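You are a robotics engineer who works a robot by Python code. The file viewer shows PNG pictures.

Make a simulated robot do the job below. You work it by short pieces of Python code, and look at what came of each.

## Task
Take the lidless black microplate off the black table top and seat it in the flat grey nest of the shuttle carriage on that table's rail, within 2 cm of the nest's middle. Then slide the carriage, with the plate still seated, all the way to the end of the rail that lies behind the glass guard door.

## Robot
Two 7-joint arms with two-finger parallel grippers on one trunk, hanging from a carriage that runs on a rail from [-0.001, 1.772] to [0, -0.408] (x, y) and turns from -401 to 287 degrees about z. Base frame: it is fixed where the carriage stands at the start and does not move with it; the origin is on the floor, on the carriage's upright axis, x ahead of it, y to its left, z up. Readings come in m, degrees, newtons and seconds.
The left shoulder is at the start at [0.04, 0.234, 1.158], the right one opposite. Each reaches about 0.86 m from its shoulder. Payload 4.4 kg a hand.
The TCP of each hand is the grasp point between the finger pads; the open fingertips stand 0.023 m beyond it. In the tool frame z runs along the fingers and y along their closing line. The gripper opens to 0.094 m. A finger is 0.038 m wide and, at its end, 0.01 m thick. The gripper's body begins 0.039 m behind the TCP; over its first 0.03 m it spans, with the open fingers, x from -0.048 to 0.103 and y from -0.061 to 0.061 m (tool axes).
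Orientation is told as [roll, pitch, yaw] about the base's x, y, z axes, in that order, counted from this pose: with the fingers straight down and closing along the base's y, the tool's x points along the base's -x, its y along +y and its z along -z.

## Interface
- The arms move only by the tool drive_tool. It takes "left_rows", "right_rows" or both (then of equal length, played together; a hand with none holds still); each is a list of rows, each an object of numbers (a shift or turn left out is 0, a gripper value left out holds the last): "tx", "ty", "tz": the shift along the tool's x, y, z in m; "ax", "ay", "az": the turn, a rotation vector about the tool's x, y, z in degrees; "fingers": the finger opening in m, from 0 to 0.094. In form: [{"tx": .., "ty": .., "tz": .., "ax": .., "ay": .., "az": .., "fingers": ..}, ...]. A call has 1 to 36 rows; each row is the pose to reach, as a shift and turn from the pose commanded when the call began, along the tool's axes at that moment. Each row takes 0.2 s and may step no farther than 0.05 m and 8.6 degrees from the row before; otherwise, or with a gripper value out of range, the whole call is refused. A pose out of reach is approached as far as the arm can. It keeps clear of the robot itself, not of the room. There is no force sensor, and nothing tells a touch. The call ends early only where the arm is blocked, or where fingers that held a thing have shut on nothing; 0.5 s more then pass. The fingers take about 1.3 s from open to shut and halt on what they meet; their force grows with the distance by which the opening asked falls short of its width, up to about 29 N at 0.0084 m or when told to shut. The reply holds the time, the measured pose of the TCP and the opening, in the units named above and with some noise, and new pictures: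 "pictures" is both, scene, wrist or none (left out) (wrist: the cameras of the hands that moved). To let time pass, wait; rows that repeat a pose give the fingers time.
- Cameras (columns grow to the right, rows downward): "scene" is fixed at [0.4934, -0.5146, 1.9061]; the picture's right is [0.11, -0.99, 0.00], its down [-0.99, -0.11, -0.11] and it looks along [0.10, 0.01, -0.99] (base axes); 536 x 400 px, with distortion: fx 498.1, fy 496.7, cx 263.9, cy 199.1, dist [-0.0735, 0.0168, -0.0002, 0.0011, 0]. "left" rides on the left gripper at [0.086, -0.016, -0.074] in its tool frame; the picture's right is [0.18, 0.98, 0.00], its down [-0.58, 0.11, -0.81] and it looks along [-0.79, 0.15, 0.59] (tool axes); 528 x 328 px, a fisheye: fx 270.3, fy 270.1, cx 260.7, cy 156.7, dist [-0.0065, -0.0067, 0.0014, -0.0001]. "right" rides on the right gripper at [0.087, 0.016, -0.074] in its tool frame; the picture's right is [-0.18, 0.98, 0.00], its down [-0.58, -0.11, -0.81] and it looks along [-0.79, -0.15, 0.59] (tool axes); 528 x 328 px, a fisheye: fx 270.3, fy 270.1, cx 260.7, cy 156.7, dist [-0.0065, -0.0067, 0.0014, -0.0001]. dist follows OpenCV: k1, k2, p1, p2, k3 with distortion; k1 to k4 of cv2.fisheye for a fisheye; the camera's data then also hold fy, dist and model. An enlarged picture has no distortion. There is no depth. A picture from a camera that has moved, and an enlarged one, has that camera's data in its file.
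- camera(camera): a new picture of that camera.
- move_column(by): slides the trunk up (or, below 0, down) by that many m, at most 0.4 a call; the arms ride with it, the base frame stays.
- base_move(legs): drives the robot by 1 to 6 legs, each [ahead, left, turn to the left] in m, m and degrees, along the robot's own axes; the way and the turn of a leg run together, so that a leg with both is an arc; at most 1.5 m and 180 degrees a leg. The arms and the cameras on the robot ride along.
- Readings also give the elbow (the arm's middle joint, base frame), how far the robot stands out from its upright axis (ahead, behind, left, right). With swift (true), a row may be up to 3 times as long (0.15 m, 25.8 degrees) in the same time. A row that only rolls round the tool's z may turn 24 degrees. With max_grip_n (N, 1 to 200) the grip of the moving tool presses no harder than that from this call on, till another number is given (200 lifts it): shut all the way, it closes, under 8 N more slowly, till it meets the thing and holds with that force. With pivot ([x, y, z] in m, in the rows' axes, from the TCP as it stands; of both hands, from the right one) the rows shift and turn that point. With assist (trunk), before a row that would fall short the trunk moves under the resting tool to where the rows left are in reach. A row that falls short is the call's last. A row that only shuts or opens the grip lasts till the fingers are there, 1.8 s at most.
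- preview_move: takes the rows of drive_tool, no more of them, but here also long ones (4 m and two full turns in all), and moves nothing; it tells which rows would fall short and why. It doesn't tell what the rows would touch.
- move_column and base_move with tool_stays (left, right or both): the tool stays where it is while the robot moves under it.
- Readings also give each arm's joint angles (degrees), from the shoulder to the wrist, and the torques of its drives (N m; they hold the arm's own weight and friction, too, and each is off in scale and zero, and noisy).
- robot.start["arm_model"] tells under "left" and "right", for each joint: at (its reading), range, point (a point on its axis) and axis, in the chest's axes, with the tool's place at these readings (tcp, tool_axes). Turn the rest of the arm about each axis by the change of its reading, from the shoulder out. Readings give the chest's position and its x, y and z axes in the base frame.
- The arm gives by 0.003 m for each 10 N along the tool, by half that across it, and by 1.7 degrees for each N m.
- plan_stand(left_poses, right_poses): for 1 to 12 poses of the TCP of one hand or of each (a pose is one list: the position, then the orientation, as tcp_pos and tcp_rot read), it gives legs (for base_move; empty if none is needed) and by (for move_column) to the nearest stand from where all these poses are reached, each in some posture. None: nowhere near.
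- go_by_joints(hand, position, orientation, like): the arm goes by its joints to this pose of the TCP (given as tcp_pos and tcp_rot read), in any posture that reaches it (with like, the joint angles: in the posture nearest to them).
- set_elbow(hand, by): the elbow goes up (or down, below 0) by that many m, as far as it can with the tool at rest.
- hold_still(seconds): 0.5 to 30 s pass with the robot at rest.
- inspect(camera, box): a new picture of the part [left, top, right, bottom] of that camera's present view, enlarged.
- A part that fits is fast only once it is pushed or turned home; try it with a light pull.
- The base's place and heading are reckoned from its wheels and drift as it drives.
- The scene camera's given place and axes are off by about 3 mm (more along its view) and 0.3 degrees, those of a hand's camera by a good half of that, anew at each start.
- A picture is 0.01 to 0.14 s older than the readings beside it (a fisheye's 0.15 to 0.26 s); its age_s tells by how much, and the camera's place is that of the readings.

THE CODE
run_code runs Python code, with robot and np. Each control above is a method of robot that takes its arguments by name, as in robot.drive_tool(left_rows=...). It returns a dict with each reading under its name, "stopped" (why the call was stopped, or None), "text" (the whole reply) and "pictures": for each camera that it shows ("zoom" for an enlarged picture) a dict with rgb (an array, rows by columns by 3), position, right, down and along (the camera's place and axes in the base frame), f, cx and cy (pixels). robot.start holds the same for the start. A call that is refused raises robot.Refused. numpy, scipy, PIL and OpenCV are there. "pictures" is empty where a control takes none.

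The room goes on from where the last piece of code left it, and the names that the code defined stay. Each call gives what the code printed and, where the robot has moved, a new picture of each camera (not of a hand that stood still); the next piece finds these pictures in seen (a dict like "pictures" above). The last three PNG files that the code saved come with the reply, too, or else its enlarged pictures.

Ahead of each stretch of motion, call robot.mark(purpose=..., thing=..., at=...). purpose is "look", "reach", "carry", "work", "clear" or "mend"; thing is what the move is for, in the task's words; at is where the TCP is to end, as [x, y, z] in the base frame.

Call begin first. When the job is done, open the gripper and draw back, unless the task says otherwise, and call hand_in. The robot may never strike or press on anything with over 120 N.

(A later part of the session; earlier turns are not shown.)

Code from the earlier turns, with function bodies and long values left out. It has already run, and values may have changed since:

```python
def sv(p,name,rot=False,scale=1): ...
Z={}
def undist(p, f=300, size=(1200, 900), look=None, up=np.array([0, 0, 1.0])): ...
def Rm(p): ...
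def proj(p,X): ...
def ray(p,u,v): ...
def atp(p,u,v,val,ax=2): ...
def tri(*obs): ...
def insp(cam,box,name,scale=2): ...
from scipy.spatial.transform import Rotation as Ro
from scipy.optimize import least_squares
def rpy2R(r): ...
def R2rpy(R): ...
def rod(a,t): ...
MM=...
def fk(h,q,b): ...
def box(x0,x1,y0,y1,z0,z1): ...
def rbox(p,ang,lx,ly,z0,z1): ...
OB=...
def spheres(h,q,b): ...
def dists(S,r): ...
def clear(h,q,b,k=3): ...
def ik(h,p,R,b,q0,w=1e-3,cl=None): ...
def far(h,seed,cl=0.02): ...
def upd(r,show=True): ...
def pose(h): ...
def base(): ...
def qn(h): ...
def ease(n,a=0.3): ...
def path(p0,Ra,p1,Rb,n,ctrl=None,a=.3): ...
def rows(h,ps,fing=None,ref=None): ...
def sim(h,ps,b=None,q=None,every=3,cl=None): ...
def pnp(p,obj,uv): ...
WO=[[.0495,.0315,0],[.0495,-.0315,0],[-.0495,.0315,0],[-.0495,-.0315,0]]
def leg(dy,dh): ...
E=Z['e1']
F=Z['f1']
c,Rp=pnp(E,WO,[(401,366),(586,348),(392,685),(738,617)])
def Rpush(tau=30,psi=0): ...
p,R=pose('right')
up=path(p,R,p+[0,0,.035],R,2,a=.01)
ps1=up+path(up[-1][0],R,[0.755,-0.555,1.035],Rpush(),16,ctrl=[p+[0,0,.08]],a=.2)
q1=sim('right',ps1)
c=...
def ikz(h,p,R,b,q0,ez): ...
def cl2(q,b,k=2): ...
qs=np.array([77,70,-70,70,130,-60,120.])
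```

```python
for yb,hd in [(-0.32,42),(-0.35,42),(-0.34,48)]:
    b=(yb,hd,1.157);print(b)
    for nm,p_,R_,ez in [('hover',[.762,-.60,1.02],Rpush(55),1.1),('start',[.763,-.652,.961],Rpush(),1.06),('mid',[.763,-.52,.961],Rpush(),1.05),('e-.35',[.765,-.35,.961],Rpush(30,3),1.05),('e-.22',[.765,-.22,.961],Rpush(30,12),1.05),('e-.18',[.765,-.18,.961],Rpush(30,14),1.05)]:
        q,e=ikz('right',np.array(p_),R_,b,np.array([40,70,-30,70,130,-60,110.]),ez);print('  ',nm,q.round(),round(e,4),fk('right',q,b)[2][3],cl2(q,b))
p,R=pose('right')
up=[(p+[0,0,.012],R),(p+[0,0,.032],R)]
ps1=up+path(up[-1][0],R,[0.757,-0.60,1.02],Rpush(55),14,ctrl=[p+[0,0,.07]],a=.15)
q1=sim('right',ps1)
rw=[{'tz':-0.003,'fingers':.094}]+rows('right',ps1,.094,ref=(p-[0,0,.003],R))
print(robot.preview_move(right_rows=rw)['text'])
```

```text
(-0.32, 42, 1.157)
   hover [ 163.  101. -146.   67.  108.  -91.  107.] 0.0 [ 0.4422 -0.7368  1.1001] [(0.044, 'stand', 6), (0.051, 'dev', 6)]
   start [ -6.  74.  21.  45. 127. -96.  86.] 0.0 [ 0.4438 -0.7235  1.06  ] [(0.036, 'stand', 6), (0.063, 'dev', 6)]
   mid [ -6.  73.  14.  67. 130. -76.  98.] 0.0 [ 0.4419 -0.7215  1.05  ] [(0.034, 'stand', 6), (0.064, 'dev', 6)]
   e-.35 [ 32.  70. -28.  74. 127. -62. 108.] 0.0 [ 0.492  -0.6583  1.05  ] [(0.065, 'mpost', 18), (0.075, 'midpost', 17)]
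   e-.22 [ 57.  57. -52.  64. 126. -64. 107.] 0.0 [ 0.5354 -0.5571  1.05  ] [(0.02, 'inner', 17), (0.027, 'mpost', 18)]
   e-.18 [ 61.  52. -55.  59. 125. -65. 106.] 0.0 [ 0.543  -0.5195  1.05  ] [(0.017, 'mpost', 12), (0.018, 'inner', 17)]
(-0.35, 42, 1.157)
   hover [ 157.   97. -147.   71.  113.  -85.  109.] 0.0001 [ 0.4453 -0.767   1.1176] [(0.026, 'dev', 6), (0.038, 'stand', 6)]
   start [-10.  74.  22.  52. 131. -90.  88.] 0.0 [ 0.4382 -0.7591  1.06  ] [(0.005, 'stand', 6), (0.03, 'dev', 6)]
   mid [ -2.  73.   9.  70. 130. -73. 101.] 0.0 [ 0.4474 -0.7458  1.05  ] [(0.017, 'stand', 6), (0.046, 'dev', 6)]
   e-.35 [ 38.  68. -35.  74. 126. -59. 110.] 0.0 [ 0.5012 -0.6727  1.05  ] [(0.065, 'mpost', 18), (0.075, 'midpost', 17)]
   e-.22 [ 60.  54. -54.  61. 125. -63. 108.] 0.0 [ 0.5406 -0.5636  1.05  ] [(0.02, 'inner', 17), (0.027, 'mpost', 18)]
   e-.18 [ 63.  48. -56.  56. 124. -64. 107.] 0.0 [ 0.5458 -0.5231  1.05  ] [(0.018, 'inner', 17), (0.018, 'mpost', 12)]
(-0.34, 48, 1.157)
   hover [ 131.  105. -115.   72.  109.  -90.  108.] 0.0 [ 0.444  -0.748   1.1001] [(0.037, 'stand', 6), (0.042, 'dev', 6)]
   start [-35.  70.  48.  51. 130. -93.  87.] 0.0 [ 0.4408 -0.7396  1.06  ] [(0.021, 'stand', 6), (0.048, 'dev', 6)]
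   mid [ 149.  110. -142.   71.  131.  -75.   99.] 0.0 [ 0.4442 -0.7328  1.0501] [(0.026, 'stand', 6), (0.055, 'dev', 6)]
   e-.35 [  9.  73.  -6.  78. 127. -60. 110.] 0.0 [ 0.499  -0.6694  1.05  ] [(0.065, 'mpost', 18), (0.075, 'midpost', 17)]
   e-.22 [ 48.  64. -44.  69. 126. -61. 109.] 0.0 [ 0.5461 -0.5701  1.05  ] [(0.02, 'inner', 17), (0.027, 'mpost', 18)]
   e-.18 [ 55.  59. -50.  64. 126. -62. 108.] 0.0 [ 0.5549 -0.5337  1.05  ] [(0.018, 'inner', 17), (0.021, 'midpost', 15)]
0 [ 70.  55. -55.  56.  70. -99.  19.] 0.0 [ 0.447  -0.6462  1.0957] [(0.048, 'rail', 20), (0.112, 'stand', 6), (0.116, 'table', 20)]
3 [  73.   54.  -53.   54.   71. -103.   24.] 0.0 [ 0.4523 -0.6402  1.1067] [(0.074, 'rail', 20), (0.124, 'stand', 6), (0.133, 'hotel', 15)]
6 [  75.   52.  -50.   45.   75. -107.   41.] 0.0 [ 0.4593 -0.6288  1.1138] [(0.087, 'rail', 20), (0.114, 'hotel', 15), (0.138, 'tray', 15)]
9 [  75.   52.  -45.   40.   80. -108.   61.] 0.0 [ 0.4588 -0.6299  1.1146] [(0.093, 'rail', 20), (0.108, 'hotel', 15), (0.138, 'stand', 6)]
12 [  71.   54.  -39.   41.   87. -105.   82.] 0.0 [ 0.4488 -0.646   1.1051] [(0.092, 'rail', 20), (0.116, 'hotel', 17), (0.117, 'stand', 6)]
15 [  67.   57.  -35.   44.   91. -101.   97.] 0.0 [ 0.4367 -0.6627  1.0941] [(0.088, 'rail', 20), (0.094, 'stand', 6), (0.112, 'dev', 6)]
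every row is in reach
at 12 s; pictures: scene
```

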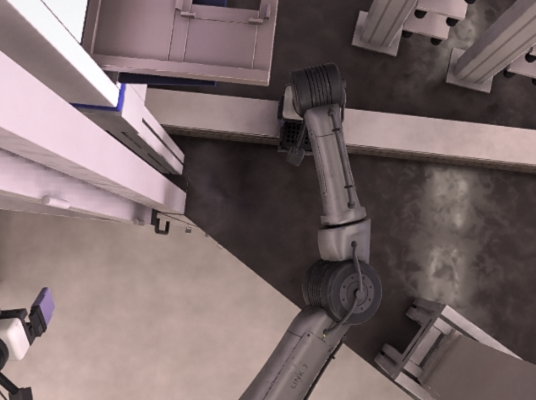

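```python
FP=np.array([[x,y,z] for x in(-.019,0,.019) for y in(-.057,-.047,.047,.057) for z in(.023,-.01)]+[[x,y,z] for x in(-.048,.03) for y in(-.061,0,.061) for z in(-.039,-.08)]+[[.103,.016,-.07]])
def pushpose(yc,tau=30,psi=0,x=None,zl=0.934):
    R=Rpush(tau,psi);t=np.radians(tau)
    z=zl+.019*np.cos(t)+.023*np.sin(t)
    s=(0.943-zl)/np.cos(t)-.019
    C=[R@np.array([s,y,.023]) for y in(-.055,.055)]
    lead=max(c[1] for c in C)
    if x is None: x=0.763-(C[0][0]+C[1][0])/2
    return np.array([x,yc-lead,z]),R
def plateclear(p,R,yc=-0.572):
    X=p+FP@R.T;d=np.abs(X-[.763,yc,.9435])-[.07,.049,.0085]
    return round(float(np.linalg.norm(np.maximum(d,0),axis=1).min()),3),round(float(X[:,2].min()),3)
g,Rg=pushpose(-0.637,30,-22,x=0.752,zl=0.94);print(g)
p,R=pose('right')
up=[(p+[0,0,.012],R),(p+[0,0,.032],R)]
ps1=up+path(up[-1][0],R,g,Rg,20,ctrl=[p+[0,0,.07],g+[0,-.01,.07]],a=.15)
q1=sim('right',ps1);print([plateclear(*x) for x in ps1])
rw=[{'tz':-0.003},{'tz':-0.003,'fingers':.094}]+rows('right',ps1,.094,ref=(p-[0,0,.003],R))
print(robot.preview_move(right_rows=rw)['text'])
```

```text
[ 0.752  -0.6689  0.968 ]
0 [ 70.  55. -55.  56.  70. -99.  19.] 0.0 [ 0.447  -0.6462  1.0957] [(0.048, 'rail', 20), (0.112, 'stand', 6), (0.116, 'table', 20)]
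3 [  73.   54.  -53.   54.   71. -103.   21.] 0.0 [ 0.4509 -0.6425  1.1058] [(0.072, 'rail', 20), (0.121, 'stand', 6), (0.135, 'hotel', 15)]
6 [  75.   53.  -49.   45.   77. -106.   32.] 0.0 [ 0.456  -0.6351  1.1134] [(0.086, 'rail', 20), (0.113, 'hotel', 15), (0.132, 'stand', 6)]
9 [  76.   53.  -44.   36.   83. -108.   44.] 0.0 [ 0.456  -0.6364  1.119 ] [(0.092, 'rail', 20), (0.111, 'hotel', 15), (0.134, 'stand', 6)]
12 [  74.   54.  -39.   29.   89. -107.   56.] 0.0 [ 0.4507 -0.646   1.1178] [(0.089, 'rail', 20), (0.12, 'hotel', 17), (0.123, 'hotel2', 15)]
15 [  67.   58.  -32.   29.   98. -102.   72.] 0.0 [ 0.4348 -0.6673  1.0999] [(0.074, 'rail', 20), (0.092, 'stand', 6), (0.107, 'dev', 6)]
18 [ 53.  61. -23.  37. 110. -91.  90.] 0.0 [ 0.404  -0.6966  1.0652] [(0.04, 'stand', 6), (0.048, 'rail', 20), (0.066, 'dev', 6)]
21 [ 43.  63. -19.  43. 115. -82.  98.] 0.0 [ 0.3847 -0.7102  1.0467] [(0.015, 'stand', 6), (0.03, 'rail', 20), (0.044, 'dev', 6)]
[(0.001, 0.953), (0.021, 0.973), (0.021, 0.973), (0.023, 0.974), (0.025, 0.976), (0.027, 0.978), (0.029, 0.979), (0.032, 0.98), (0.034, 0.98), (0.036, 0.98), (0.038, 0.979), (0.04, 0.978), (0.041, 0.977), (0.041, 0.974), (0.04, 0.971), (0.038, 0.968), (0.034, 0.963), (0.029, 0.958), (0.023, 0.952), (0.016, 0.945), (0.011, 0.941), (0.009, 0.94)]
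every row is in reach
at 12 s; pictures: scene
```

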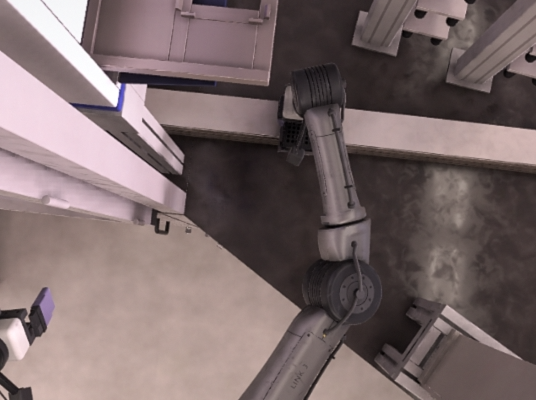

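```python
g,Rg=pushpose(-0.637,36,-17,x=0.75,zl=0.958);print(g)
ps1=up+path(up[-1][0],R,g,Rg,17,ctrl=[p+[-.01,0,.07],g+[-.012,0,.04]],a=.15)
q1=sim('right',ps1);print([plateclear(*x) for x in ps1])
rw=[{'tz':-0.003},{'tz':-0.003,'fingers':.094}]+rows('right',ps1,.094,ref=(p-[0,0,.003],R))
t=robot.preview_move(right_rows=rw)['text'];print(t)
if 'every row' in t and cl2(q1,base())[0][0]>0.025:
    robot.mark(purpose='reach',thing='shuttle carriage',at=g.tolist())
    r=upd(robot.drive_tool(right_rows=rw))
    insp('right',[0,0,528,328],'g1');insp('scene',[260,70,380,175],'g2');insp('left',[0,0,30,80],'g3')
```

```text
[ 0.75   -0.6498  0.9869]
0 [ 70.  55. -55.  56.  70. -99.  19.] 0.0 [ 0.447  -0.6462  1.0957] [(0.048, 'rail', 20), (0.112, 'stand', 6), (0.116, 'table', 20)]
3 [  73.   55.  -53.   54.   72. -103.   23.] 0.0 [ 0.4505 -0.6433  1.106 ] [(0.074, 'rail', 20), (0.12, 'stand', 6), (0.135, 'hotel', 15)]
6 [  74.   54.  -48.   47.   79. -107.   38.] 0.0 [ 0.4516 -0.6426  1.1107] [(0.088, 'rail', 20), (0.117, 'hotel', 15), (0.123, 'stand', 6)]
9 [  72.   56.  -42.   41.   87. -108.   54.] 0.0 [ 0.4451 -0.6533  1.1085] [(0.09, 'rail', 20), (0.111, 'stand', 6), (0.122, 'hotel', 15)]
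12 [  67.   59.  -36.   39.   96. -104.   71.] 0.0 [ 0.4311 -0.6719  1.0971] [(0.083, 'rail', 20), (0.085, 'stand', 6), (0.101, 'dev', 6)]
15 [ 57.  62. -29.  42. 106. -94.  90.] 0.0 [ 0.4087 -0.6951  1.0762] [(0.048, 'stand', 6), (0.065, 'rail', 20), (0.07, 'dev', 6)]
18 [ 49.  63. -25.  46. 112. -86. 101.] 0.0 [ 0.3922 -0.7085  1.0615] [(0.024, 'stand', 6), (0.05, 'dev', 6), (0.051, 'rail', 20)]
[(0.001, 0.953), (0.021, 0.973), (0.021, 0.973), (0.024, 0.975), (0.027, 0.978), (0.029, 0.979), (0.031, 0.98), (0.032, 0.98), (0.033, 0.98), (0.034, 0.979), (0.034, 0.978), (0.034, 0.976), (0.033, 0.974), (0.03, 0.972), (0.026, 0.969), (0.021, 0.965), (0.014, 0.961), (0.009, 0.959), (0.008, 0.958)]
every row is in reach
at 12 s; pictures: scene
```

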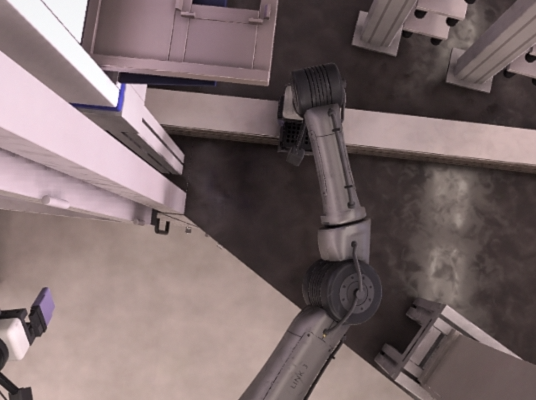

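```python
g,Rg=pushpose(-0.637,36,-15,x=0.756,zl=0.961);print(g)
ps1=up+path(up[-1][0],R,g,Rg,17,ctrl=[p+[-.01,0,.07],g+[-.014,0,.04]],a=.15)
q1=sim('right',ps1);print([plateclear(*x) for x in ps1])
rw=[{'tz':-0.003},{'tz':-0.003,'fingers':.094}]+rows('right',ps1,.094,ref=(p-[0,0,.003],R))
t=robot.preview_move(right_rows=rw)['text'];print(t)
if 'every row' in t and cl2(q1,base())[0][0]>0.025:
    robot.mark(purpose='reach',thing='shuttle carriage',at=g.tolist())
    r=upd(robot.drive_tool(right_rows=rw))
    insp('right',[0,0,528,328],'g1');insp('scene',[260,70,380,175],'g2');insp('left',[0,0,30,80],'g3')
```

```text
[ 0.756  -0.6458  0.9899]
0 [ 70.  55. -55.  56.  70. -99.  19.] 0.0 [ 0.447  -0.6462  1.0957] [(0.048, 'rail', 20), (0.112, 'stand', 6), (0.116, 'table', 20)]
3 [  73.   55.  -53.   54.   72. -103.   22.] 0.0 [ 0.4506 -0.6431  1.1061] [(0.074, 'rail', 20), (0.12, 'stand', 6), (0.135, 'hotel', 15)]
6 [  74.   54.  -48.   46.   79. -108.   37.] 0.0 [ 0.453  -0.6404  1.1117] [(0.088, 'rail', 20), (0.116, 'hotel', 15), (0.126, 'stand', 6)]
9 [  73.   55.  -43.   40.   86. -108.   53.] 0.0 [ 0.4489 -0.6476  1.1116] [(0.092, 'rail', 20), (0.118, 'hotel', 15), (0.118, 'stand', 6)]
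12 [  69.   57.  -36.   36.   94. -105.   69.] 0.0 [ 0.4385 -0.6623  1.1025] [(0.085, 'rail', 20), (0.098, 'stand', 6), (0.113, 'dev', 6)]
15 [ 60.  60. -30.  38. 103. -97.  87.] 0.0 [ 0.4198 -0.6828  1.0815] [(0.065, 'stand', 6), (0.068, 'rail', 20), (0.086, 'dev', 6)]
18 [ 53.  61. -25.  42. 109. -89.  99.] 0.0 [ 0.4049 -0.6954  1.065 ] [(0.042, 'stand', 6), (0.054, 'rail', 20), (0.067, 'dev', 6)]
[(0.001, 0.953), (0.021, 0.973), (0.021, 0.973), (0.024, 0.975), (0.027, 0.978), (0.029, 0.98), (0.031, 0.981), (0.033, 0.981), (0.034, 0.981), (0.035, 0.981), (0.035, 0.98), (0.035, 0.979), (0.033, 0.977), (0.031, 0.974), (0.027, 0.971), (0.021, 0.968), (0.015, 0.964), (0.011, 0.962), (0.009, 0.961)]
every row is in reach
time_s: 16.7
left_tcp_pos: [0.3641, -0.1443, 1.1513]
left_tcp_rot: [-0.3, -29.8, 12.2]
left_width: 0.094
left_joint angles: [106.9, 14.3, -80.6, 124.2, 81.8, -97.0, 99.3]
left_joint torques: [16.56, -0.54, 7.58, -1.68, -0.46, -0.19, 0.23]
left_elbow: [0.2537, 0.1646, 1.271]
right_tcp_pos: [0.7558, -0.646, 0.9895]
right_tcp_rot: [0.0, 54.1, -105.1]
right_width: 0.094
right_joint angles: [52.3, 61.3, -24.5, 42.3, 108.9, -89.1, 99.0]
right_joint torques: [14.8, 14.14, 5.87, 4.58, 0.86, 0.05, 0.05]
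right_elbow: [0.4036, -0.6963, 1.0646]
right joints allow a turn about the tool's z of: [70.0, -270.0]
trunk travel left (down, up): [-0.295, 0.475]
robot x, y, heading: [-0.0022, -0.2597, 22.3]
stands out: [0.616, 0.094, 0.368, 0.814]
chest position: [-0.001, -0.2595, 1.1579]
chest axes: [[0.9259, 0.3778, 0.0001], [-0.3778, 0.9259, 0.0], [-0.0001, -0.0001, 1.0]]
g1 {'position': array([ 0.7675, -0.6588,  1.1042]), 'right': array([-0.9208,  0.3599,  0.1501]), 'down': array([ 0.3636,  0.9315, -0.0028]), 'along': array([-0.1409,  0.052 , -0.9887]), 'f': 246.2, 'cx': 526.9, 'cy': 526.9, 'age_s': 0.159, 'rgb': (1056, 1056, 3)}
g2 {'position': array([ 0.4934, -0.5146,  1.9061]), 'right': array([ 0.107 , -0.9943,  0.    ]), 'down': array([-0.9887, -0.1064, -0.1054]), 'along': array([ 0.1048,  0.0113, -0.9944]), 'f': 3706.2, 'cx': 115.7, 'cy': 971.3, 'age_s': 0.022, 'rgb': (792, 1072, 3)}
g3 {'position': array([ 0.2577, -0.1841,  1.1737]), 'right': array([ 0.3629, -0.9271,  0.0938]), 'down': array([-0.0788, -0.1308, -0.9883]), 'along': array([ 0.9285,  0.3512, -0.1206]), 'f': 607.0, 'cx': -246.70000000000005, 'cy': -246.70000000000005, 'age_s': 0.217, 'rgb': (1056, 1056, 3)}
at 17 s; pictures: scene, right, g1.png, g2.png, g3.png
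```

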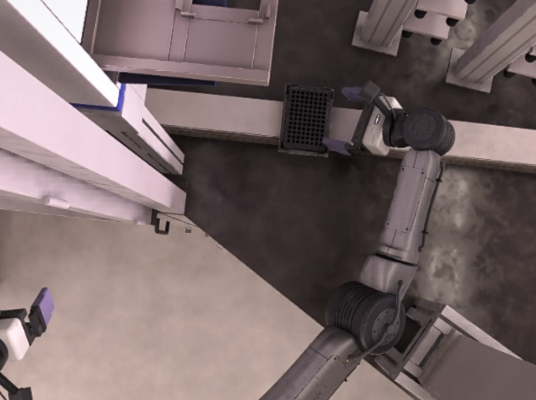

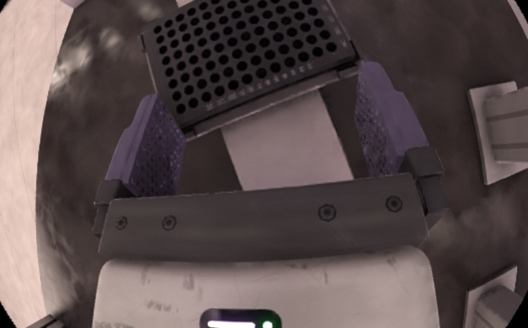

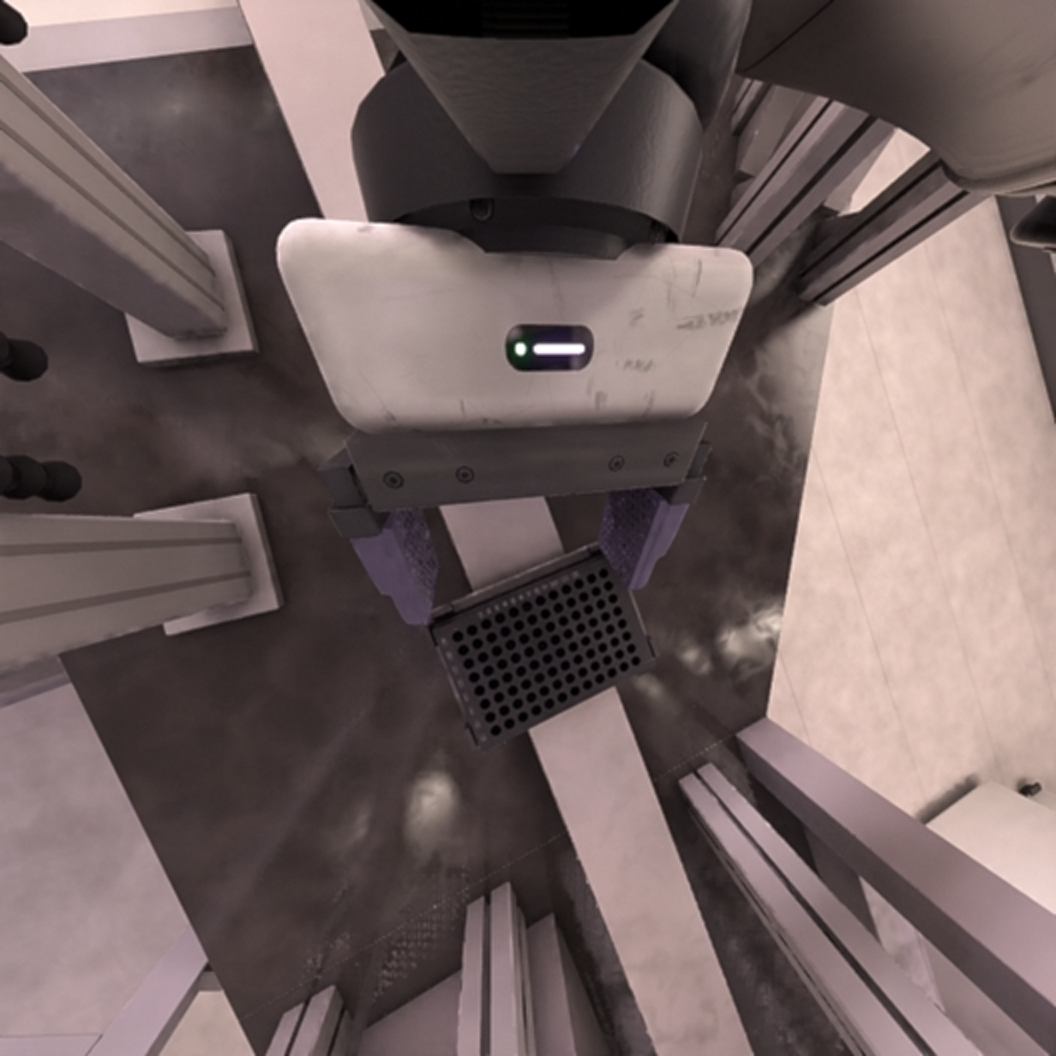

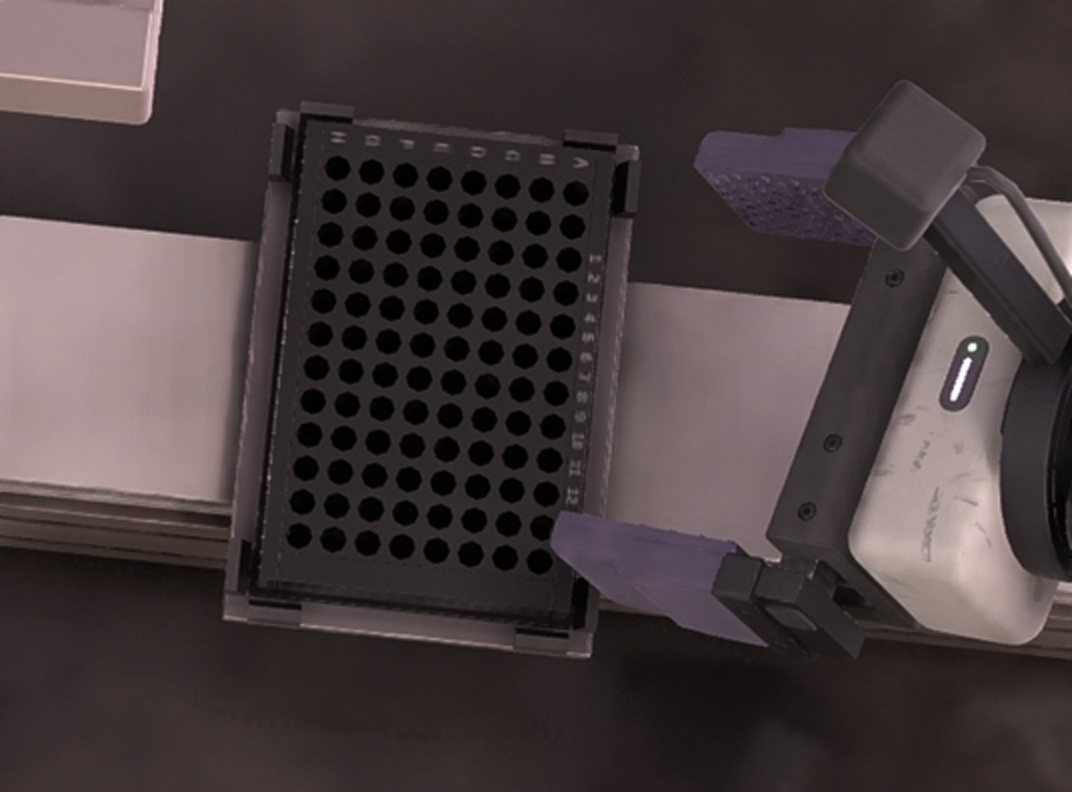

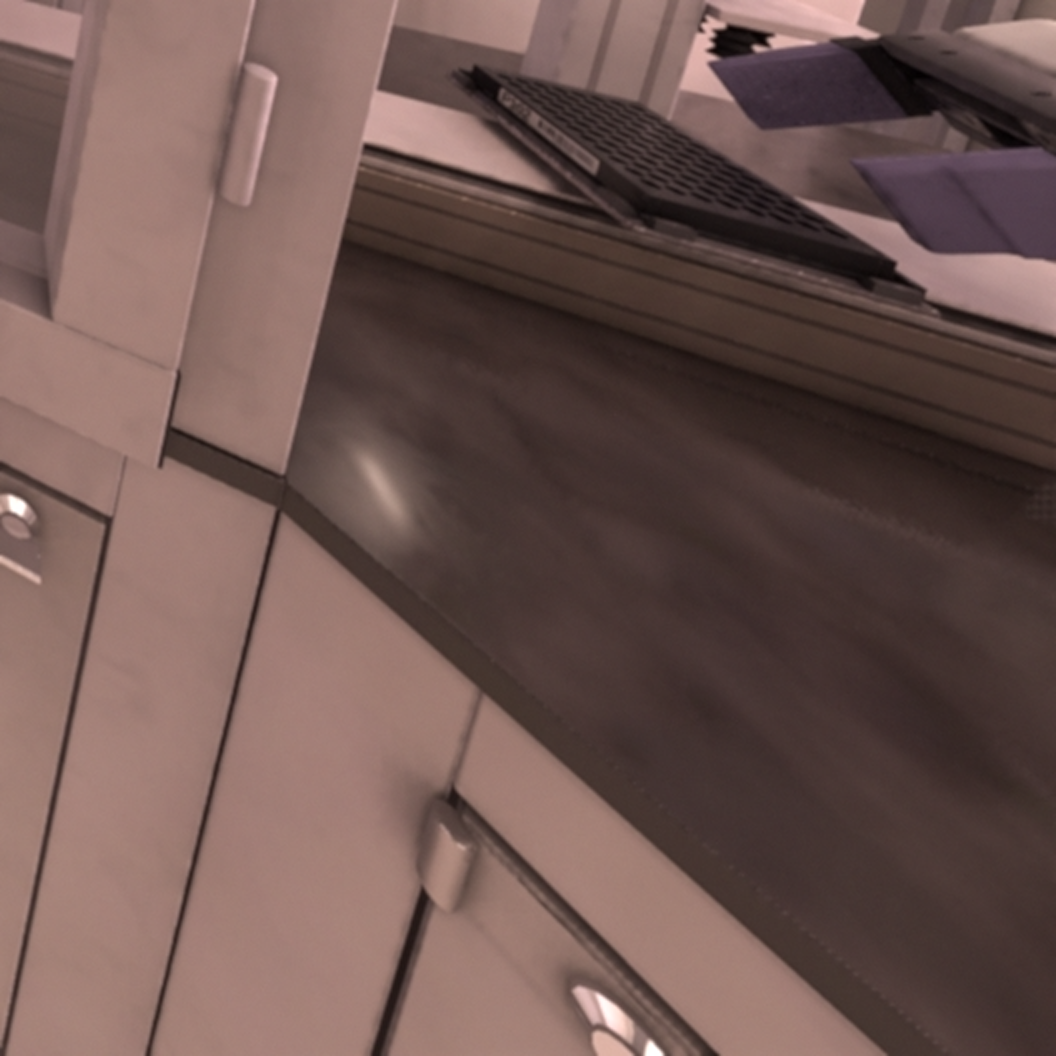

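```python
def sim2(ps,b=None,q=None,every=1):
    b=b or base();q=qn('right') if q is None else q
    for i,(p,R) in enumerate(ps):
        q,e=ik('right',p,R,b,q)
        if i%every==0 or i==len(ps)-1: print(i,p,q.round(),round(e,4),fk('right',q,b)[2][3],cl2(q,b))
    return q
a=pushpose(-0.629,30,-14,x=0.757)
psA=path(*pose('right'),*a,4)
psB=[pushpose(y,30,np.interp(y,[-.62,-.55,-.40,-.22],[-14,0,0,10]),x=np.interp(y,[-.62,-.55],[.757,.763])) for y in np.arange(-.61,-.2,.02)]
q=sim2(psA+psB,every=2)
print()
qq,e=ikz('right',*pose('right'),base(),qn('right'),1.125)
q=sim2(psA+psB,q=qq,every=2)
```

```text
0 [ 0.756  -0.6477  0.9854] [ 53.  61. -24.  40. 109. -90.  98.] 0.0 [ 0.4058 -0.6929  1.0628] [(0.044, 'stand', 6), (0.07, 'dev', 6)]
2 [ 0.7568 -0.6558  0.966 ] [ 54.  58. -24.  32. 110. -92.  91.] 0.0 [ 0.4154 -0.6796  1.0601] [(0.059, 'stand', 6), (0.086, 'dev', 6)]
4 [ 0.7579 -0.6367  0.962 ] [ 54.  57. -23.  33. 111. -92.  91.] 0.0 [ 0.4175 -0.674   1.0541] [(0.063, 'stand', 6), (0.092, 'dev', 6)]
6 [ 0.7613 -0.5894  0.962 ] [ 58.  53. -26.  32. 109. -96.  88.] 0.0 [ 0.435  -0.6481  1.0548] [(0.092, 'table2', 20), (0.094, 'stand', 6)]
8 [ 0.763  -0.5456  0.962 ] [ 57.  50. -27.  36. 109. -96.  90.] 0.0 [ 0.4401 -0.6344  1.0468] [(0.092, 'table2', 20), (0.107, 'stand', 6)]
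10 [ 0.763  -0.5056  0.962 ] [ 55.  49. -26.  44. 109. -91.  95.] 0.0 [ 0.4365 -0.6314  1.0328] [(0.092, 'table2', 20), (0.107, 'stand', 6)]
12 [ 0.763  -0.4656  0.962 ] [ 53.  48. -27.  49. 109. -87. 100.] 0.0 [ 0.437  -0.6227  1.023 ] [(0.086, 'table2', 6), (0.115, 'stand', 6)]
14 [ 0.763  -0.4256  0.962 ] [ 53.  45. -28.  52. 108. -84. 103.] 0.0 [ 0.4401 -0.6099  1.0156] [(0.079, 'table2', 6), (0.122, 'mpost', 20)]
16 [ 0.763  -0.3872  0.962 ] [ 54.  42. -29.  53. 106. -83. 105.] 0.0 [ 0.4475 -0.5902  1.0131] [(0.076, 'table2', 6), (0.092, 'table', 7)]
18 [ 0.763  -0.3493  0.962 ] [ 56.  39. -31.  52. 105. -83. 105.] 0.0 [ 0.4561 -0.5665  1.0133] [(0.064, 'mpost', 18), (0.075, 'midpost', 17)]
20 [ 0.763  -0.3114  0.962 ] [ 59.  35. -32.  49. 104. -83. 104.] 0.0 [ 0.4645 -0.5401  1.0159] [(0.037, 'mpost', 18), (0.048, 'midpost', 17)]
22 [ 0.763  -0.2734  0.962 ] [ 61.  31. -34.  46. 103. -83. 103.] 0.0 [ 0.4722 -0.5107  1.0214] [(0.022, 'mpost', 18), (0.036, 'inner', 17)]
24 [ 0.763  -0.2349  0.962 ] [ 64.  26. -35.  41. 102. -82. 102.] 0.0 [ 0.4783 -0.4791  1.0294] [(0.023, 'inner', 17), (0.023, 'mpost', 18)]

0 [ 0.756  -0.6477  0.9854] [ 76.  68. -84.  40. 147. -78.  89.] 0.0 [ 0.4043 -0.7109  1.1219] [(0.054, 'dev', 6), (0.06, 'stand', 6)]
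2 [ 0.7568 -0.6558  0.966 ] [ 72.  65. -81.  32. 152. -83.  82.] 0.0 [ 0.4152 -0.695   1.1055] [(0.065, 'stand', 6), (0.073, 'dev', 6)]
4 [ 0.7579 -0.6367  0.962 ] [ 72.  64. -81.  33. 153. -82.  82.] 0.0 [ 0.4181 -0.6906  1.1024] [(0.068, 'stand', 6), (0.078, 'dev', 6)]
6 [ 0.7613 -0.5894  0.962 ] [ 74.  59. -82.  32. 151. -87.  80.] 0.0 [ 0.4361 -0.6651  1.1005] [(0.092, 'table2', 20), (0.094, 'stand', 6)]
8 [ 0.763  -0.5456  0.962 ] [ 74.  57. -82.  36. 150. -85.  81.] 0.0 [ 0.4426 -0.6548  1.1003] [(0.092, 'table2', 20), (0.105, 'stand', 6)]
10 [ 0.763  -0.5056  0.962 ] [ 74.  58. -83.  44. 150. -78.  85.] 0.0 [ 0.4413 -0.6569  1.1008] [(0.092, 'table2', 20), (0.103, 'stand', 6)]
12 [ 0.763  -0.4656  0.962 ] [ 75.  57. -83.  49. 149. -73.  88.] 0.0 [ 0.4444 -0.6518  1.1005] [(0.092, 'table2', 20), (0.108, 'stand', 6)]
14 [ 0.763  -0.4256  0.962 ] [ 75.  55. -84.  52. 148. -69.  91.] 0.0 [ 0.45   -0.6418  1.0997] [(0.096, 'table2', 20), (0.119, 'stand', 6)]
16 [ 0.763  -0.3872  0.962 ] [ 76.  52. -84.  53. 148. -67.  92.] 0.0 [ 0.4594 -0.6233  1.0983] [(0.093, 'mpost', 20), (0.102, 'table2', 18)]
18 [ 0.763  -0.3493  0.962 ] [ 76.  48. -84.  52. 147. -67.  93.] 0.0 [ 0.4695 -0.5999  1.0968] [(0.064, 'mpost', 18), (0.075, 'midpost', 17)]
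20 [ 0.763  -0.3114  0.962 ] [ 77.  44. -85.  49. 146. -67.  93.] 0.0 [ 0.479  -0.5727  1.0955] [(0.037, 'mpost', 18), (0.048, 'midpost', 17)]
22 [ 0.763  -0.2734  0.962 ] [ 78.  39. -85.  46. 146. -68.  93.] 0.0 [ 0.4872 -0.5412  1.0943] [(0.022, 'mpost', 18), (0.036, 'inner', 17)]
24 [ 0.763  -0.2349  0.962 ] [ 78.  33. -85.  41. 146. -69.  93.] 0.0 [ 0.4931 -0.5064  1.0935] [(0.023, 'inner', 17), (0.023, 'mpost', 18)]
at 17 s; pictures: none, as the robot has not moved
```

```python
ps=psA+[pushpose(y,30,-13,x=0.758) for y in(-.622,-.615,-.610)]
robot.mark(purpose='work',thing='shuttle carriage',at=ps[-1][0].tolist())
r=upd(robot.drive_tool(right_rows=rows('right',ps)));print(ps[-1][0])
insp('right',[100,0,430,200],'h1');insp('scene',[260,70,380,175],'h2');insp('left',[0,0,30,80],'h3')
```

```text
time_s: 18.5
left_tcp_pos: [0.3639, -0.1445, 1.1512]
left_tcp_rot: [-0.3, -29.8, 12.2]
left_width: 0.094
left_joint angles: [106.9, 14.3, -80.6, 124.2, 81.8, -97.0, 99.3]
left_joint torques: [16.38, -0.4, 7.44, -1.73, -0.5, -0.17, 0.19]
left_elbow: [0.2537, 0.1646, 1.271]
right_tcp_pos: [0.7578, -0.6374, 0.9618]
right_tcp_rot: [0.3, 59.8, -102.7]
right_width: 0.094
right_joint angles: [52.3, 57.4, -22.4, 34.8, 110.8, -91.0, 91.6]
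right_joint torques: [15.83, 13.85, 5.22, 5.27, 1.09, 0.07, 0.09]
right_elbow: [0.4164, -0.6789, 1.0503]
right joints allow a turn about the tool's z of: [80.0, -260.0]
trunk travel left (down, up): [-0.295, 0.475]
robot x, y, heading: [-0.0022, -0.2598, 22.3]
stands out: [0.622, 0.094, 0.368, 0.816]
chest position: [-0.0012, -0.2596, 1.1578]
chest axes: [[0.9259, 0.3778, -0.0001], [-0.3778, 0.9259, 0.0], [0.0001, 0.0001, 1.0]]
[ 0.758  -0.6376  0.962 ]
h1 {'position': array([ 0.7679, -0.6616,  1.0738]), 'right': array([-0.9386,  0.3075,  0.1569]), 'down': array([0.3244, 0.9411, 0.0956]), 'along': array([-0.1182,  0.1407, -0.983 ]), 'f': 641.2, 'cx': 546.1, 'cy': 333.9, 'age_s': 0.173, 'rgb': (1056, 1056, 3)}
h2 {'position': array([ 0.4934, -0.5146,  1.9061]), 'right': array([ 0.107 , -0.9943,  0.    ]), 'down': array([-0.9887, -0.1064, -0.1054]), 'along': array([ 0.1048,  0.0113, -0.9944]), 'f': 3706.2, 'cx': 115.7, 'cy': 971.3, 'age_s': 0.035, 'rgb': (792, 1072, 3)}
h3 {'position': array([ 0.2574, -0.1843,  1.1737]), 'right': array([ 0.3628, -0.9272,  0.0937]), 'down': array([-0.0791, -0.1308, -0.9883]), 'along': array([ 0.9285,  0.3511, -0.1208]), 'f': 607.0, 'cx': -246.70000000000005, 'cy': -246.70000000000005, 'age_s': 0.231, 'rgb': (1056, 1056, 3)}
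at 18 s; pictures: scene, right, h1.png, h2.png, h3.png
```

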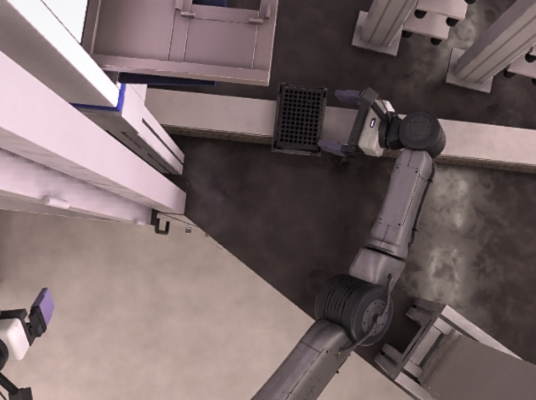

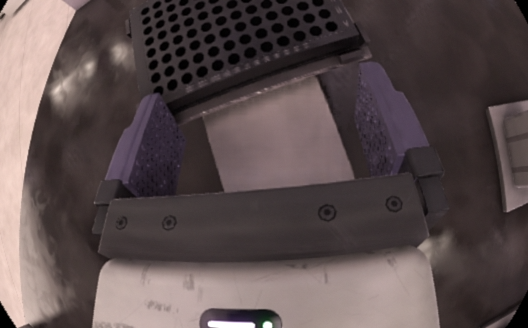

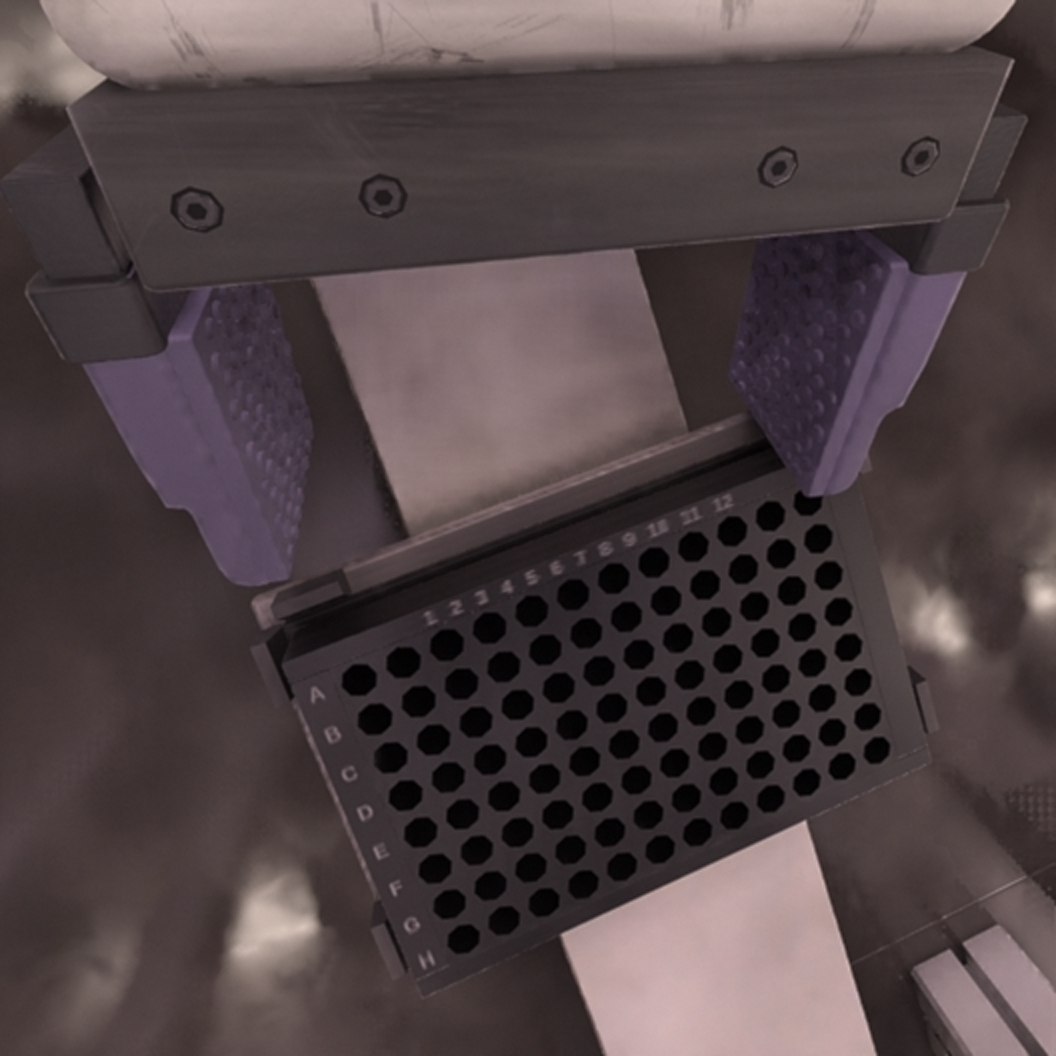

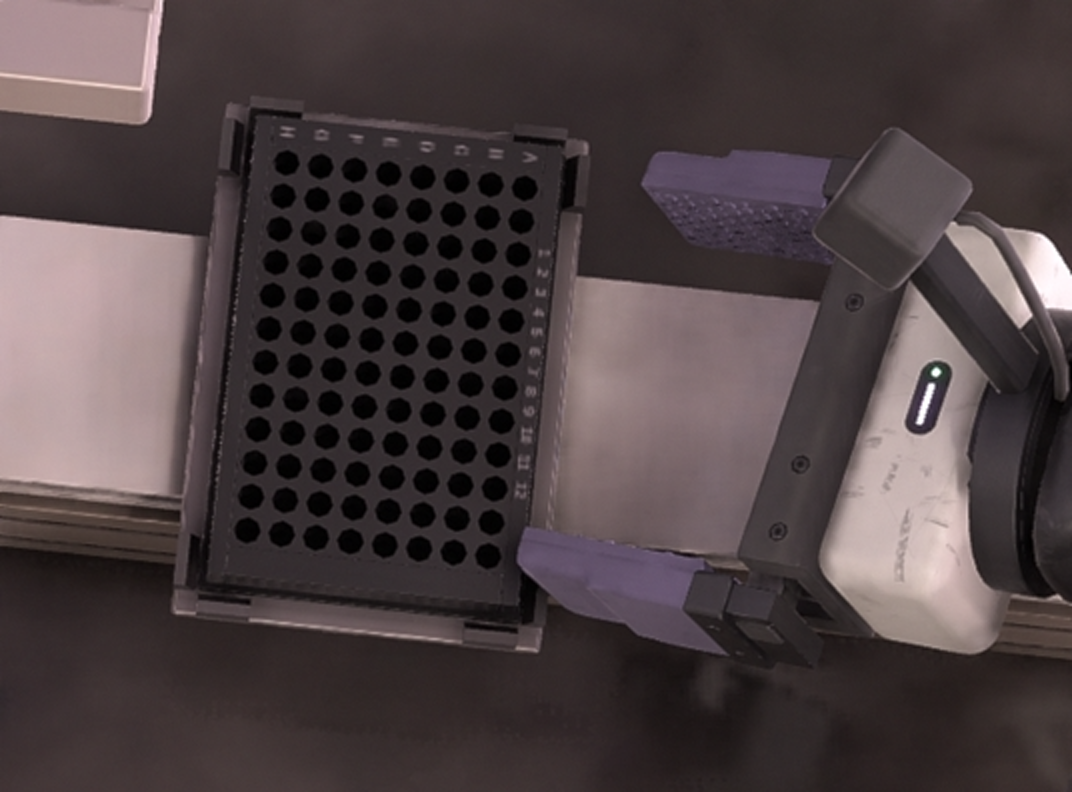

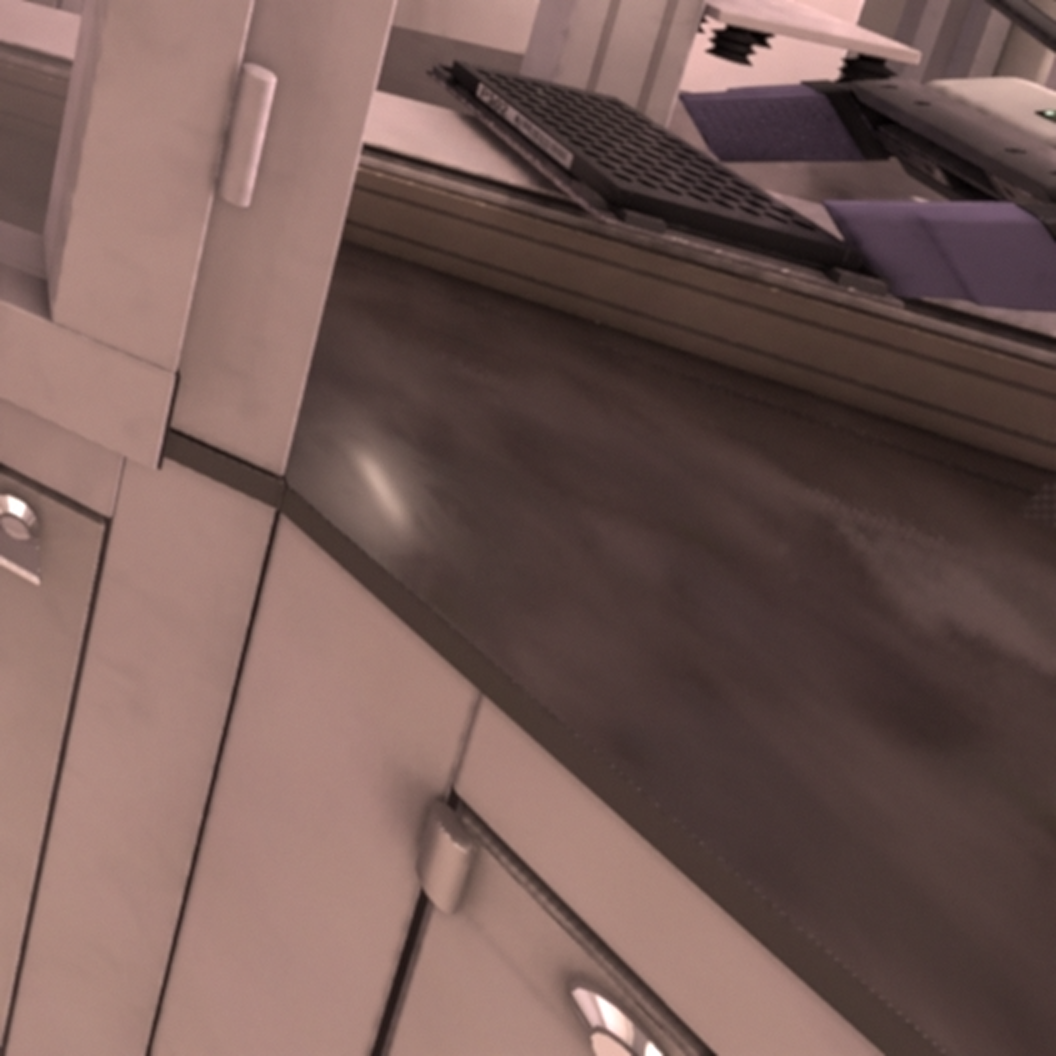

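```python
ps=[pushpose(-0.573,30,-6,x=0.761),pushpose(-0.530,30,0,x=0.763)]
robot.mark(purpose='work',thing='shuttle carriage',at=ps[-1][0].tolist())
r=upd(robot.drive_tool(right_rows=rows('right',ps)));print(ps[-1][0])
insp('right',[100,0,430,200],'i1');insp('scene',[200,60,330,175],'i2')
```

```text
time_s: 19.3
left_tcp_pos: [0.3641, -0.1443, 1.1512]
left_tcp_rot: [-0.2, -29.8, 12.2]
left_width: 0.094
left_joint angles: [106.9, 14.3, -80.6, 124.2, 81.8, -97.1, 99.3]
left_joint torques: [15.9, -0.1, 7.79, -1.74, -0.49, -0.08, 0.17]
left_elbow: [0.2537, 0.1646, 1.271]
right_tcp_pos: [0.7607, -0.5454, 0.9624]
right_tcp_rot: [-0.1, 60.0, -90.0]
right_width: 0.094
right_joint angles: [56.5, 50.2, -25.1, 36.8, 107.8, -96.0, 90.7]
right_joint torques: [18.12, 12.07, 5.28, 5.66, 0.96, 0.12, 0.07]
right_elbow: [0.4378, -0.6363, 1.0442]
right joints allow a turn about the tool's z of: [80.0, -260.0]
trunk travel left (down, up): [-0.295, 0.475]
robot x, y, heading: [-0.0022, -0.2597, 22.3]
stands out: [0.661, 0.094, 0.368, 0.745]
chest position: [-0.001, -0.2595, 1.1578]
chest axes: [[0.9259, 0.3778, 0.0001], [-0.3778, 0.9259, 0.0], [-0.0001, 0.0, 1.0]]
[ 0.763  -0.5456  0.962 ]
i1 {'position': array([ 0.7799, -0.5653,  1.074 ]), 'right': array([-0.9826,  0.0915,  0.1612]), 'down': array([0.1083, 0.9892, 0.0987]), 'along': array([-0.1504,  0.1144, -0.9819]), 'f': 641.2, 'cx': 546.1, 'cy': 333.9, 'age_s': 0.171, 'rgb': (1056, 1056, 3)}
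i2 {'position': array([ 0.4934, -0.5146,  1.9061]), 'right': array([ 0.107 , -0.9943,  0.    ]), 'down': array([-0.9887, -0.1064, -0.1054]), 'along': array([ 0.1048,  0.0113, -0.9944]), 'f': 3387.4, 'cx': 529.5, 'cy': 955.9, 'age_s': 0.033, 'rgb': (792, 1072, 3)}
at 19 s; pictures: scene, right, i1.png, i2.png
```

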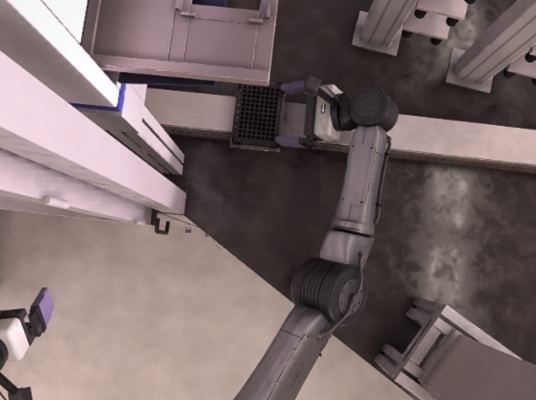

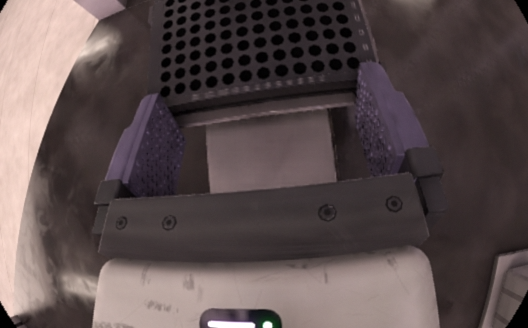

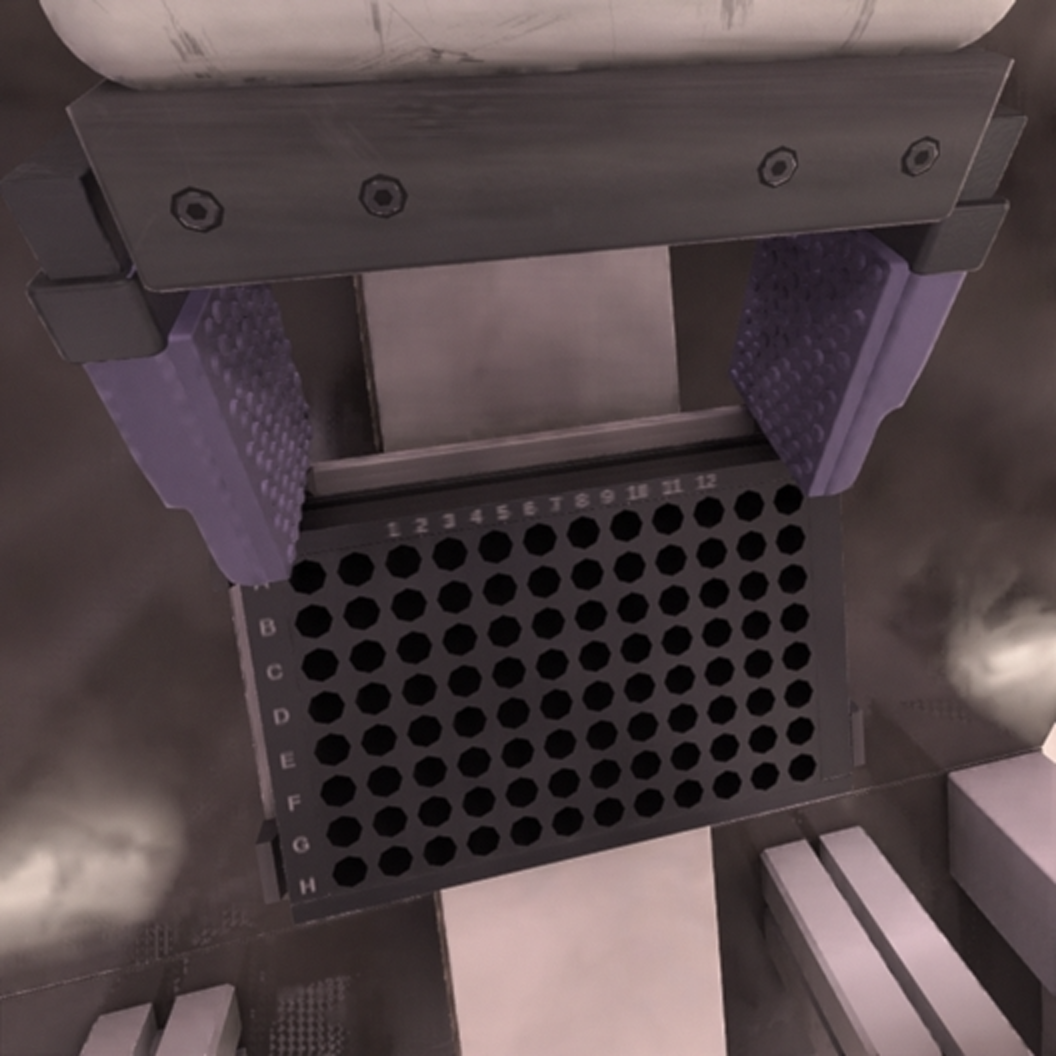

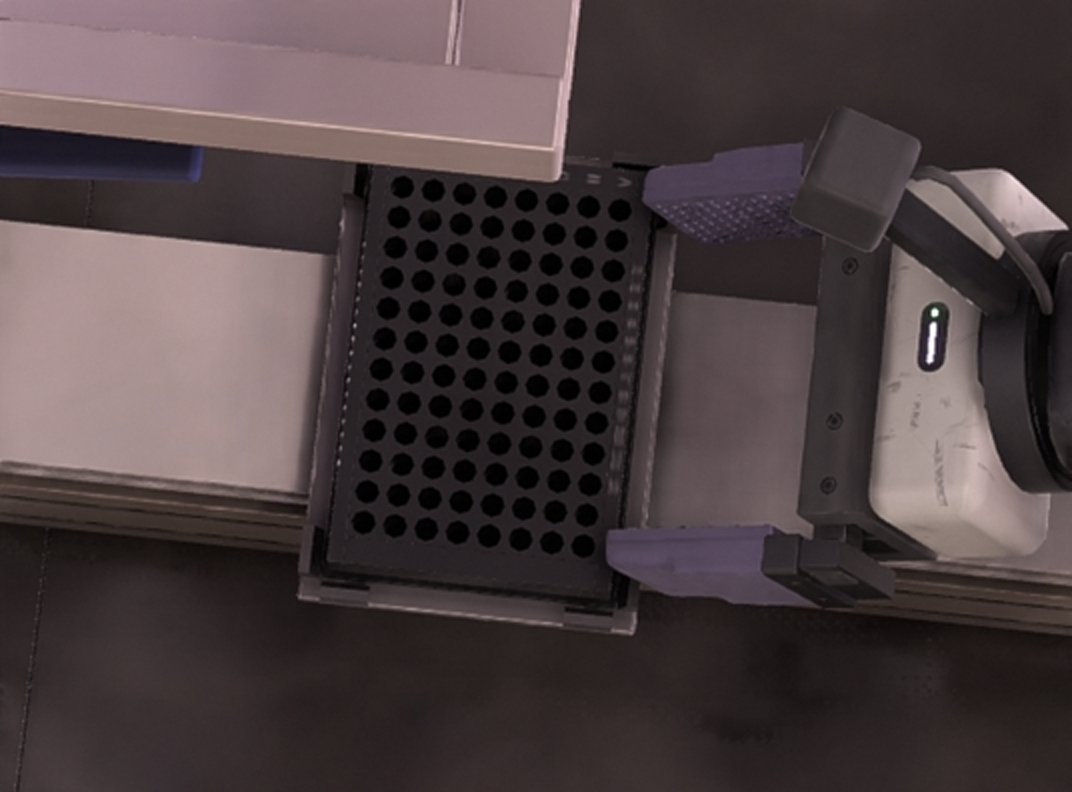

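```python
c,Rp=pnp(Z['i1'],WO,[(349,871),(307,578),(802,767),(787,499)]);print(c,Ro.from_matrix(Rp).as_euler('xyz',degrees=True))
c,Rp=pnp(Z['h1'],WO,[(463,939),(358,679),(876,750),(807,501)]);print(c,Ro.from_matrix(Rp).as_euler('xyz',degrees=True))
print(atp(Z['g2'],590,657,.941),atp(Z['h2'],540,651,.941),atp(Z['i2'],634,634,.941))
# torque model: gravity fit from free poses
D=[((0,0,1.158),[70.0,74.1,-42.4,129.3,104.4,-115.2,56.1],[10.7,6.13,7.28,-0.99,0.04,0.0,0.09]),
((0,0,1.158),[63.2,60.2,-55.4,67.4,73.6,-94.7,-2.7],[17.33,9.85,7.88,2.71,-0.05,-0.01,0.12]),
((0,0,1.158),[52.3,61.3,-24.5,42.3,108.9,-89.1,99.0],[14.8,14.14,5.87,4.58,0.86,0.05,0.05]),
((0,0,1.158),[70.3,55.0,-54.8,56.0,70.1,-99.0,17.9],[19.73,6.61,7.33,2.92,-0.07,-0.11,0.05])]
insp('left',[60,0,460,200],'j1');insp('left',[440,130,500,250],'j2')
```

```text
[ 0.7618 -0.4782  0.9511] [-0.1381  0.0823  0.2577]
[ 0.7602 -0.5598  0.9507] [ 0.0665  0.0122 -0.0194]
[ 0.6916 -0.6193  0.941 ] [ 0.6917 -0.606   0.941 ] [ 0.6915 -0.5237  0.941 ]
j1 {'position': array([ 0.2576, -0.1841,  1.1737]), 'right': array([ 0.3629, -0.9272,  0.0935]), 'down': array([-0.0789, -0.1305, -0.9883]), 'along': array([ 0.9285,  0.3513, -0.1206]), 'f': 479.6, 'cx': 523.7, 'cy': 367.9, 'age_s': 0.229, 'rgb': (1056, 1056, 3)}
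j2 {'position': array([ 0.2576, -0.1841,  1.1737]), 'right': array([ 0.3629, -0.9272,  0.0935]), 'down': array([-0.0789, -0.1305, -0.9883]), 'along': array([ 0.9285,  0.3513, -0.1206]), 'f': 1601.4, 'cx': 2225.9, 'cy': 831.7, 'age_s': 0.229, 'rgb': (1056, 1056, 3)}
at 19 s; pictures: j1.png, j2.png
```

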